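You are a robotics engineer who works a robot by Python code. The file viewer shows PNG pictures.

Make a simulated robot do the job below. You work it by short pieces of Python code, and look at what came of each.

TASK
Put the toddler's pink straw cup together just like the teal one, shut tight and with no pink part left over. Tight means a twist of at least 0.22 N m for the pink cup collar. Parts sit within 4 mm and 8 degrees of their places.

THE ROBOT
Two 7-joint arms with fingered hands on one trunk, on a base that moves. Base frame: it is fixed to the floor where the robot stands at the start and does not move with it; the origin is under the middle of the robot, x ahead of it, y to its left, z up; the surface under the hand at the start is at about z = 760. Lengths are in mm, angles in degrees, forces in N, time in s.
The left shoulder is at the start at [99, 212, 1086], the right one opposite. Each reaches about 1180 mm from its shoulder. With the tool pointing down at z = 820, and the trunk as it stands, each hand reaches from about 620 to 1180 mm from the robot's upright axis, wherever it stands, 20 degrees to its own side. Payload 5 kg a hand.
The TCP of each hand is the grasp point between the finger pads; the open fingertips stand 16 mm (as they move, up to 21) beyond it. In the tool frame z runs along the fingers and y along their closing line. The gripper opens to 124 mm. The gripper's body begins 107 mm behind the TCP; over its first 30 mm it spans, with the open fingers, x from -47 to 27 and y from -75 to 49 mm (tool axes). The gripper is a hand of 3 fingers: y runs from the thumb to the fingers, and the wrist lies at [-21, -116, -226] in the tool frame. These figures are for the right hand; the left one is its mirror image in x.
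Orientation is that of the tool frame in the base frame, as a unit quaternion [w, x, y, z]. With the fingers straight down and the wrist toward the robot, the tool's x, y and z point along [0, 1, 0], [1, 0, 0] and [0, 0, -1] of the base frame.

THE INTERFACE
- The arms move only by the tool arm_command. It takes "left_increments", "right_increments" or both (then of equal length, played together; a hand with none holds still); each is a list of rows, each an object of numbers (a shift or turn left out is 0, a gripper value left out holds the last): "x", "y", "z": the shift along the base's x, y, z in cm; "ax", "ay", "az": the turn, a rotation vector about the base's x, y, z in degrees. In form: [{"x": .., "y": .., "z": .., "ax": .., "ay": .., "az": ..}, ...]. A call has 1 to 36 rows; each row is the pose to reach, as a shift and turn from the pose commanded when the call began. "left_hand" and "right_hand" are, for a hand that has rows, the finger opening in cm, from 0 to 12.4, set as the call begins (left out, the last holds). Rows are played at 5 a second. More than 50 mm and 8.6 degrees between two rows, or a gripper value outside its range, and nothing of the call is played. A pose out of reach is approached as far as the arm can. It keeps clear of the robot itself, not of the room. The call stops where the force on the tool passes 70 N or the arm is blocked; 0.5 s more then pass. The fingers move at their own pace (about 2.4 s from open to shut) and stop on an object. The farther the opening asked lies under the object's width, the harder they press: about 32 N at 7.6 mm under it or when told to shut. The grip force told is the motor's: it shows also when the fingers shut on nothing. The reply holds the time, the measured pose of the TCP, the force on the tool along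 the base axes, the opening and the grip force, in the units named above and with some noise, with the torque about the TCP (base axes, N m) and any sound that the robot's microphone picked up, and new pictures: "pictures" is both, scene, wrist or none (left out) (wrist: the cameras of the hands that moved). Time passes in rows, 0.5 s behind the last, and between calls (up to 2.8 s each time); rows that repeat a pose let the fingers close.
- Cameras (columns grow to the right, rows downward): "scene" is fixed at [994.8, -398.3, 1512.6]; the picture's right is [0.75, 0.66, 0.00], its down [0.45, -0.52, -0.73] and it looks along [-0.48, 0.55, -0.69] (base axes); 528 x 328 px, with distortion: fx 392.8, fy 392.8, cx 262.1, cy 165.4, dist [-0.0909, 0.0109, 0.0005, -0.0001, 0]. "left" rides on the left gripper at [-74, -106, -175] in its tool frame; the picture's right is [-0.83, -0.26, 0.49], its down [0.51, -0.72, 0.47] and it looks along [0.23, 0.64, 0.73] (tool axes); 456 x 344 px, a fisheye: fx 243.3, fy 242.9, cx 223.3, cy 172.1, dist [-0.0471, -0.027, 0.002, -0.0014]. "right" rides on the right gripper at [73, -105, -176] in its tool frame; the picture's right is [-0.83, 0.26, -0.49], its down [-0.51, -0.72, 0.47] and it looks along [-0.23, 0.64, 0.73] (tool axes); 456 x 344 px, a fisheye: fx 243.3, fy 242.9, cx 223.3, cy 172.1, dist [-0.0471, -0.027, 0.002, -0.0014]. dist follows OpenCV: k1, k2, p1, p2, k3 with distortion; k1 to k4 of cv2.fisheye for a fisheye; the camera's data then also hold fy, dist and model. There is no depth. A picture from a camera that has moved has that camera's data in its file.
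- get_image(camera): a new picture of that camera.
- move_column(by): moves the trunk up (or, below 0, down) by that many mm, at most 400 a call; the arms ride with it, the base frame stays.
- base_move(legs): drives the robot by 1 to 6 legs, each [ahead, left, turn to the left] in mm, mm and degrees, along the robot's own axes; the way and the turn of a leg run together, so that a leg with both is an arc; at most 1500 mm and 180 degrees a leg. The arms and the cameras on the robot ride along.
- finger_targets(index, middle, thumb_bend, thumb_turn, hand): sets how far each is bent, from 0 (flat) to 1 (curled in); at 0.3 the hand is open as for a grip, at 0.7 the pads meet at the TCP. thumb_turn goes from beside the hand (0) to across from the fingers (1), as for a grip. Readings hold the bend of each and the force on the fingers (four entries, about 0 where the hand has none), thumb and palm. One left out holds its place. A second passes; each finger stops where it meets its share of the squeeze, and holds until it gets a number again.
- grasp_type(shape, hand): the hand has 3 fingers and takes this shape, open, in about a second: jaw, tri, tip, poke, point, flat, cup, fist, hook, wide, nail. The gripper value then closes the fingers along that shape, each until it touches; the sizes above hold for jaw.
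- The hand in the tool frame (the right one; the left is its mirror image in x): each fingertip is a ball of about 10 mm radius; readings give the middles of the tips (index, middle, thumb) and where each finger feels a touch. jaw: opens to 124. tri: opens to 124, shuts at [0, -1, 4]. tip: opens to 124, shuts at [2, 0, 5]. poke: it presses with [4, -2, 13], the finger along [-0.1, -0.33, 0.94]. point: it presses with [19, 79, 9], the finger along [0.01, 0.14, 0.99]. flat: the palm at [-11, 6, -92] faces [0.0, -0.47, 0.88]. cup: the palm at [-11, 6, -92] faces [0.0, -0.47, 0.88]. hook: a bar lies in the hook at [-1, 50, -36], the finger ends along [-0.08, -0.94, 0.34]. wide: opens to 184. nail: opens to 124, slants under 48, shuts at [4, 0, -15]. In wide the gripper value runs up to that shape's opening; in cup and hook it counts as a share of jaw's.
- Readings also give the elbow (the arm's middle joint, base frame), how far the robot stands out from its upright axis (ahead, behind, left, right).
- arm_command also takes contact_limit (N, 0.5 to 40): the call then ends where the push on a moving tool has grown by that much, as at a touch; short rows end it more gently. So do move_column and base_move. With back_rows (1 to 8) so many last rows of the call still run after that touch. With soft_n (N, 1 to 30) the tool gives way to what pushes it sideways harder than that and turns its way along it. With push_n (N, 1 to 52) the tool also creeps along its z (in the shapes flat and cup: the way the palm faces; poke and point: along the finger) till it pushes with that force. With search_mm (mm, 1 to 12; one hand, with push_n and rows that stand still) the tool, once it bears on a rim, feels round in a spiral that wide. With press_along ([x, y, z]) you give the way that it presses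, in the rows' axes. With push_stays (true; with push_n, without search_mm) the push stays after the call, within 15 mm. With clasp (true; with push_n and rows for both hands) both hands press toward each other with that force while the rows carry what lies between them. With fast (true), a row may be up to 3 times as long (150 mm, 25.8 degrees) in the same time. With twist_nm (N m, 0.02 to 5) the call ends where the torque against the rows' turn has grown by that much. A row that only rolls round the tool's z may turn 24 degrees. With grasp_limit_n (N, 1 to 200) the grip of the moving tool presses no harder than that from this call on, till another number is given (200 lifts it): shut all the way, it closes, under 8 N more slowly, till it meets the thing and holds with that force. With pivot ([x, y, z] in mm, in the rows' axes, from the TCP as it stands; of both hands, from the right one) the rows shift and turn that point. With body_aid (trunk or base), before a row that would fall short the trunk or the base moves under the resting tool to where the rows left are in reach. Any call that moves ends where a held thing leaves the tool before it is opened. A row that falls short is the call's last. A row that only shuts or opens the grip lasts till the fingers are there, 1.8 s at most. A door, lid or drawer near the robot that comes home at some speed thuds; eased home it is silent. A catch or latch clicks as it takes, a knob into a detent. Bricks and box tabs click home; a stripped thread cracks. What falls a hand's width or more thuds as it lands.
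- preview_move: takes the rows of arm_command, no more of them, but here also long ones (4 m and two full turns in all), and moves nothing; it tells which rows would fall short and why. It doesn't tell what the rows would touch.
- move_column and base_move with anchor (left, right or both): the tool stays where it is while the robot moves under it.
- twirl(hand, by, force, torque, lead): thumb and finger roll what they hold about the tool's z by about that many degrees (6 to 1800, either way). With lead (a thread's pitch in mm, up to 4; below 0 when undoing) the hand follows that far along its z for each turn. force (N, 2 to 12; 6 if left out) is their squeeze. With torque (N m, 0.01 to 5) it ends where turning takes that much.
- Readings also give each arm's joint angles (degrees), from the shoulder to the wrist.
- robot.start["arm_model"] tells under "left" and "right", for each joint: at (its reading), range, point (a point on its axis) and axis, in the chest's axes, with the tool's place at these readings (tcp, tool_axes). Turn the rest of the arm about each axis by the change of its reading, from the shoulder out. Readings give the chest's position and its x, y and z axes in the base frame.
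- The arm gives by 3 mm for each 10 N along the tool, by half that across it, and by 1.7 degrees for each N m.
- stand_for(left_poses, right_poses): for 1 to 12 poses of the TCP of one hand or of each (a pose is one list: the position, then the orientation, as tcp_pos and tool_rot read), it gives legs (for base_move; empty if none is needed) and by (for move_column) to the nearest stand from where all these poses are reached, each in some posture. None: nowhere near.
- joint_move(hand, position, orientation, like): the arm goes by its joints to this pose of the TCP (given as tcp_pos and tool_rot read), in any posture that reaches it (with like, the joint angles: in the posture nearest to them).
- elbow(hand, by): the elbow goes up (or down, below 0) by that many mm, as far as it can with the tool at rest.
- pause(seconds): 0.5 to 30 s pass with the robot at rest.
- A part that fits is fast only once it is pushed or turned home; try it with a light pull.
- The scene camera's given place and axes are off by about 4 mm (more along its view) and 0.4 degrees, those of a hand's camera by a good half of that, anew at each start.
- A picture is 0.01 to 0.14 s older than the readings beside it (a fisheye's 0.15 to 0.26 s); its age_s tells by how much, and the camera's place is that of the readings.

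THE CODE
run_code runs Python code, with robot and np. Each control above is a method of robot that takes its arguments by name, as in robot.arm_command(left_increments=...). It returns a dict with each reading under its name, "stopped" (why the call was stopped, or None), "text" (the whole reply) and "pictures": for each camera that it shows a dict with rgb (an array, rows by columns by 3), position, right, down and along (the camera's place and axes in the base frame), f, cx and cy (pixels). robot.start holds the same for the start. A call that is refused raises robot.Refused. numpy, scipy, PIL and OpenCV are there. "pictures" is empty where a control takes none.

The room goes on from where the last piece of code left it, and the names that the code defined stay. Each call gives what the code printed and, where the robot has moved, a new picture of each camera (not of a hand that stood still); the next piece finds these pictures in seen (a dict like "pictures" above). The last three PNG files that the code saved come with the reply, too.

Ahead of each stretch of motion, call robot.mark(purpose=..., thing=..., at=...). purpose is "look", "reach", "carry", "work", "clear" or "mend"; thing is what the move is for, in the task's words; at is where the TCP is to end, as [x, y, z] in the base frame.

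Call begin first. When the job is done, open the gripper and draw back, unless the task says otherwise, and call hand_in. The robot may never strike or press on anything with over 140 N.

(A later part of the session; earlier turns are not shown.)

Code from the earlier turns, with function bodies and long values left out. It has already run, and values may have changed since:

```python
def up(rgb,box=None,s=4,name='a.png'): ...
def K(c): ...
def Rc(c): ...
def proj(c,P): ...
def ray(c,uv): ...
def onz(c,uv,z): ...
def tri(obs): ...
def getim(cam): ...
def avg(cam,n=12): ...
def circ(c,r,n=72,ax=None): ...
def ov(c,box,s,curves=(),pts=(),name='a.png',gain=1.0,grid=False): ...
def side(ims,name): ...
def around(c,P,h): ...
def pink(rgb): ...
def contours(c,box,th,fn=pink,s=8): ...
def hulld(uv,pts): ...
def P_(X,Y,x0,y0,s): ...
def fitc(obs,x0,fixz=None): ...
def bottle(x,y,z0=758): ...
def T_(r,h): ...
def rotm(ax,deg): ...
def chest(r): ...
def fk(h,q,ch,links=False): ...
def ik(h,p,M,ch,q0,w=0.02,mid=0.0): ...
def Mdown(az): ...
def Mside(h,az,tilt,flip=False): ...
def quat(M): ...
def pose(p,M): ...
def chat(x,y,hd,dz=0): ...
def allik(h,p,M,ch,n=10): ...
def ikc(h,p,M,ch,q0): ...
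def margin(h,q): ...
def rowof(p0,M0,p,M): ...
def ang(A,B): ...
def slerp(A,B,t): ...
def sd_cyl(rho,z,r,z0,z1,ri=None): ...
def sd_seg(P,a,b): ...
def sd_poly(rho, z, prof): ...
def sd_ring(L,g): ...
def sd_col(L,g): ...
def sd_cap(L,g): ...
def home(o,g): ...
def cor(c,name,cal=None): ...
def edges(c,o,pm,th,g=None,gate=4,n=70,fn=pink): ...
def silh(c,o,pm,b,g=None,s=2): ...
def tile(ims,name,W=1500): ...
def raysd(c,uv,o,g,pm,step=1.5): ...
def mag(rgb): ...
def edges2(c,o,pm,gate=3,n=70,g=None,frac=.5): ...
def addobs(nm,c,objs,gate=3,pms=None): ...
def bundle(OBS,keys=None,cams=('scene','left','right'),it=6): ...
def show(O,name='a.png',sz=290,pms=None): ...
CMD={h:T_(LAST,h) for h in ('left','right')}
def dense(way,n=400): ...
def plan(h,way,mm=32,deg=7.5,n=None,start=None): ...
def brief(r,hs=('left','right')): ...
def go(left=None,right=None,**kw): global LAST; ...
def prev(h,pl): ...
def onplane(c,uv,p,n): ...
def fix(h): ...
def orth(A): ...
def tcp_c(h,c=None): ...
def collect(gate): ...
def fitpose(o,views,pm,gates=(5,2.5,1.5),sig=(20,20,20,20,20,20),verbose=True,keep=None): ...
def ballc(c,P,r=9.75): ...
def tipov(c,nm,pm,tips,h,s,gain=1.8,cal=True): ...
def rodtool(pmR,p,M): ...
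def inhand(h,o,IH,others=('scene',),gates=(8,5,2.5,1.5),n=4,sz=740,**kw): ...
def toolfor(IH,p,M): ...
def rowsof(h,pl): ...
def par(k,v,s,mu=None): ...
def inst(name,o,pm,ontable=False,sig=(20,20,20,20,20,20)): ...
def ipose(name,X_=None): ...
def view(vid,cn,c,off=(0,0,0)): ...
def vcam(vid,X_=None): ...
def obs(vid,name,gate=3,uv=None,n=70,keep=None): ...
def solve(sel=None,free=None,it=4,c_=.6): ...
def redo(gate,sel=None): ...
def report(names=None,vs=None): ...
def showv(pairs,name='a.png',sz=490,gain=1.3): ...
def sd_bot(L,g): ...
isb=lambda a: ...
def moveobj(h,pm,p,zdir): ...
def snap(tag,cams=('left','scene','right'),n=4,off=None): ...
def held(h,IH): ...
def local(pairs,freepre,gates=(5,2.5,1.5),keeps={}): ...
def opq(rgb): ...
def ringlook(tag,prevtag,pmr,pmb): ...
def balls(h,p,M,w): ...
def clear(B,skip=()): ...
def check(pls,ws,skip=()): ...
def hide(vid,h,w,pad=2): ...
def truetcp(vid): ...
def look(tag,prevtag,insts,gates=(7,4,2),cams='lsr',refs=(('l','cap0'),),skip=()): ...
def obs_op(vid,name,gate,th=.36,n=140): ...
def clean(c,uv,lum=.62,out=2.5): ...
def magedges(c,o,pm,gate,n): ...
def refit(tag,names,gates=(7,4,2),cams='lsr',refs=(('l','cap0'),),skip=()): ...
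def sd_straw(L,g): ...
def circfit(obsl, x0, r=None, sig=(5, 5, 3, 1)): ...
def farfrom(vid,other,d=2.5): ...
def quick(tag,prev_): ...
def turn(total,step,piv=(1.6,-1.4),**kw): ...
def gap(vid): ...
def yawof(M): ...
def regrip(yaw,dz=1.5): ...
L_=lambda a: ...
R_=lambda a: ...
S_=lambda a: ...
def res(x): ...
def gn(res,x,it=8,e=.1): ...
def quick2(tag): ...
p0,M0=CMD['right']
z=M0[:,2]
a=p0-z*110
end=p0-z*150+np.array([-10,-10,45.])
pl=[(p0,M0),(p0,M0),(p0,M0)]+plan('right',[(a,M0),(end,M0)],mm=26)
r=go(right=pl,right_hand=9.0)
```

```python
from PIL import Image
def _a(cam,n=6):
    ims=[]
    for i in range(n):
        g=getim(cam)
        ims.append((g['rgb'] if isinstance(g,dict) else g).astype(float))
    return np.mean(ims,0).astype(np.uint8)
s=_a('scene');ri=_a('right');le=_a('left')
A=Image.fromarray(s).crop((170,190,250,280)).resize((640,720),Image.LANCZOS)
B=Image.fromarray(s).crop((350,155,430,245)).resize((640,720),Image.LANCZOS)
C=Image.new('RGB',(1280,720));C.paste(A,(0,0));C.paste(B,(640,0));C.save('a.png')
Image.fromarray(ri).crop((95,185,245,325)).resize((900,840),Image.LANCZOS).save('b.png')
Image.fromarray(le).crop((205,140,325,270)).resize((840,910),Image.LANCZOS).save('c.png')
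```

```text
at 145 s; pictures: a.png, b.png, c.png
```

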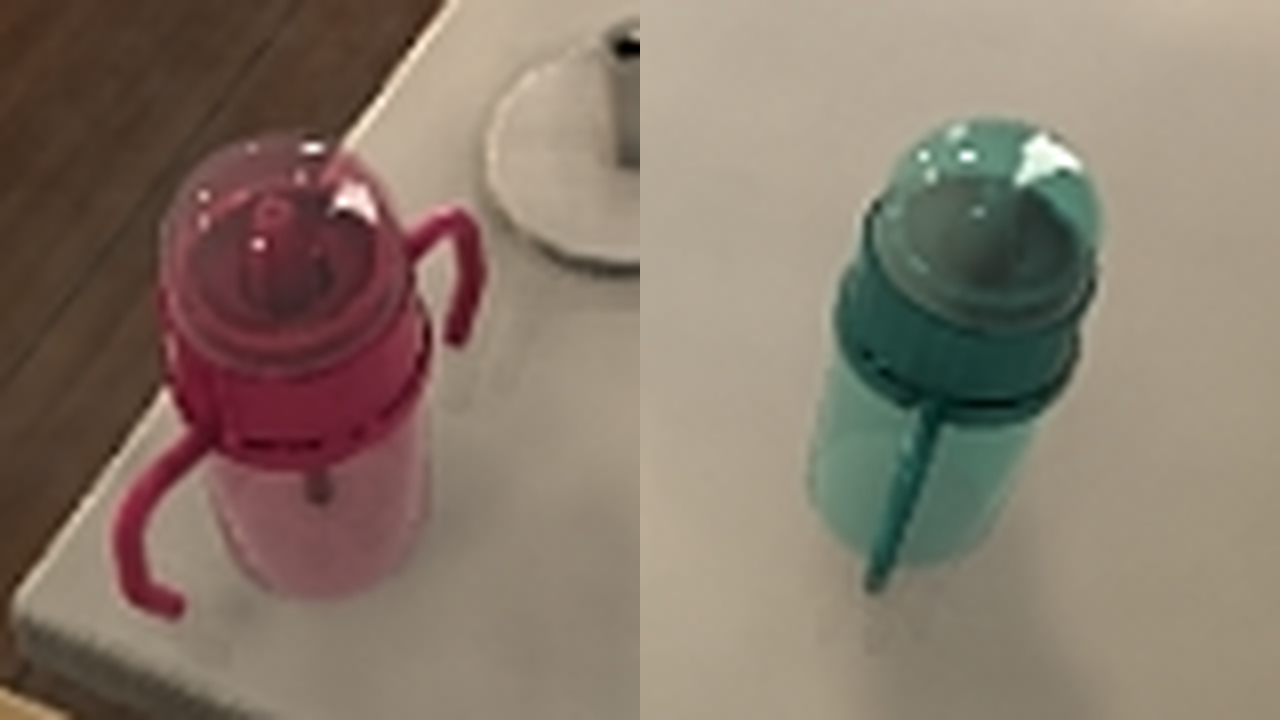

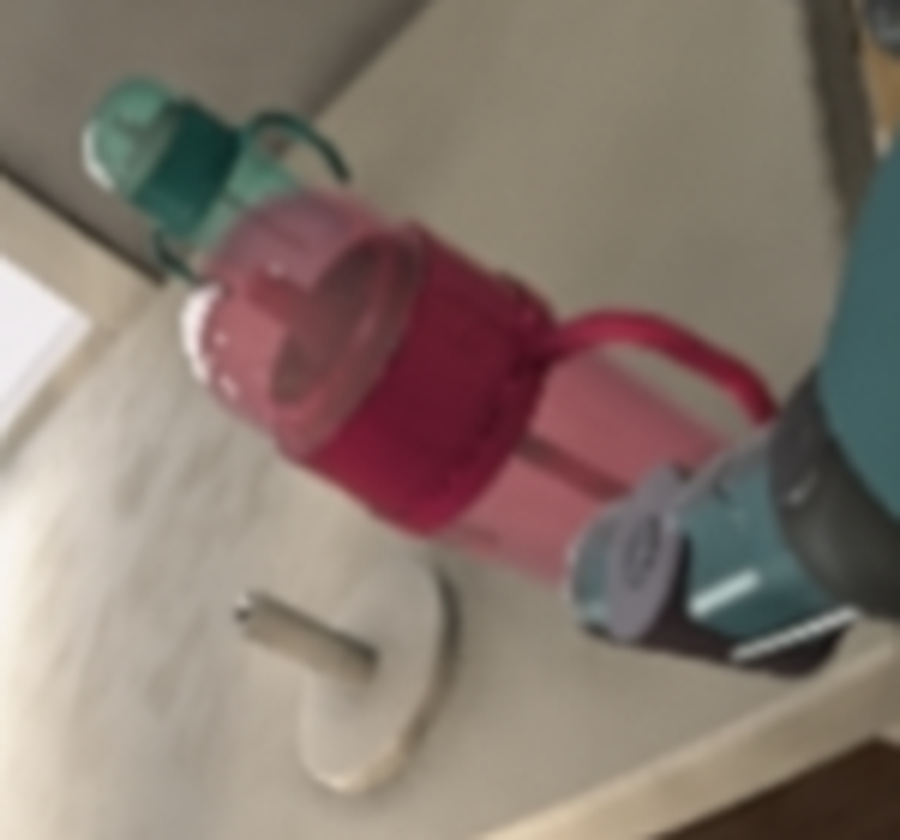

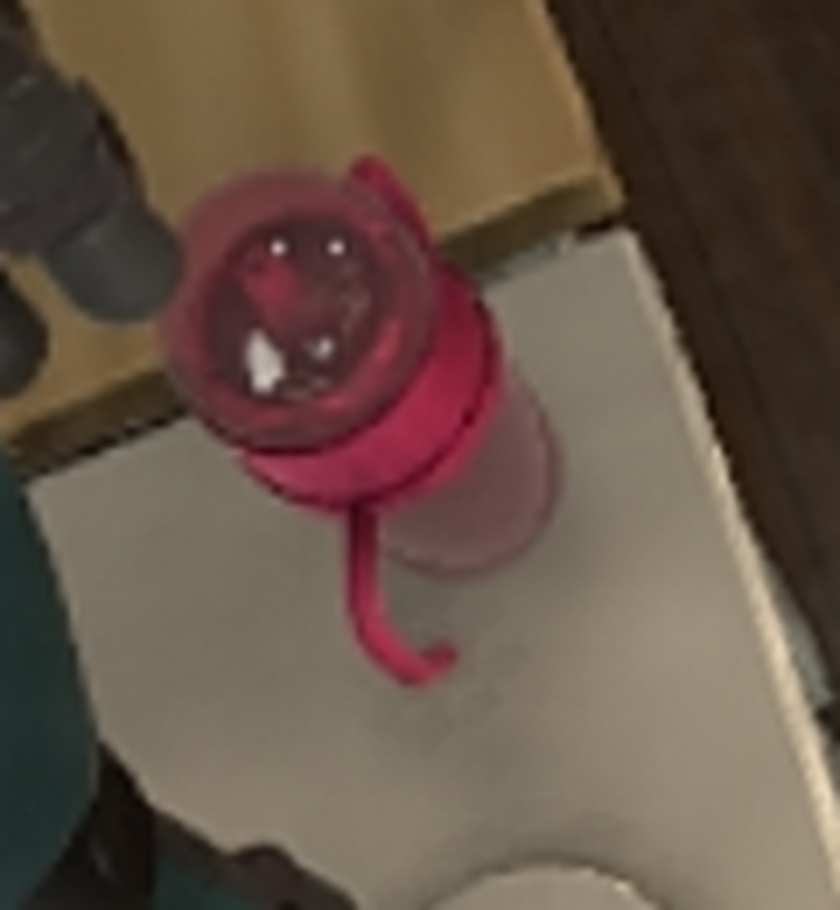

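Request:
hand_in()

```text
Handed in.
```

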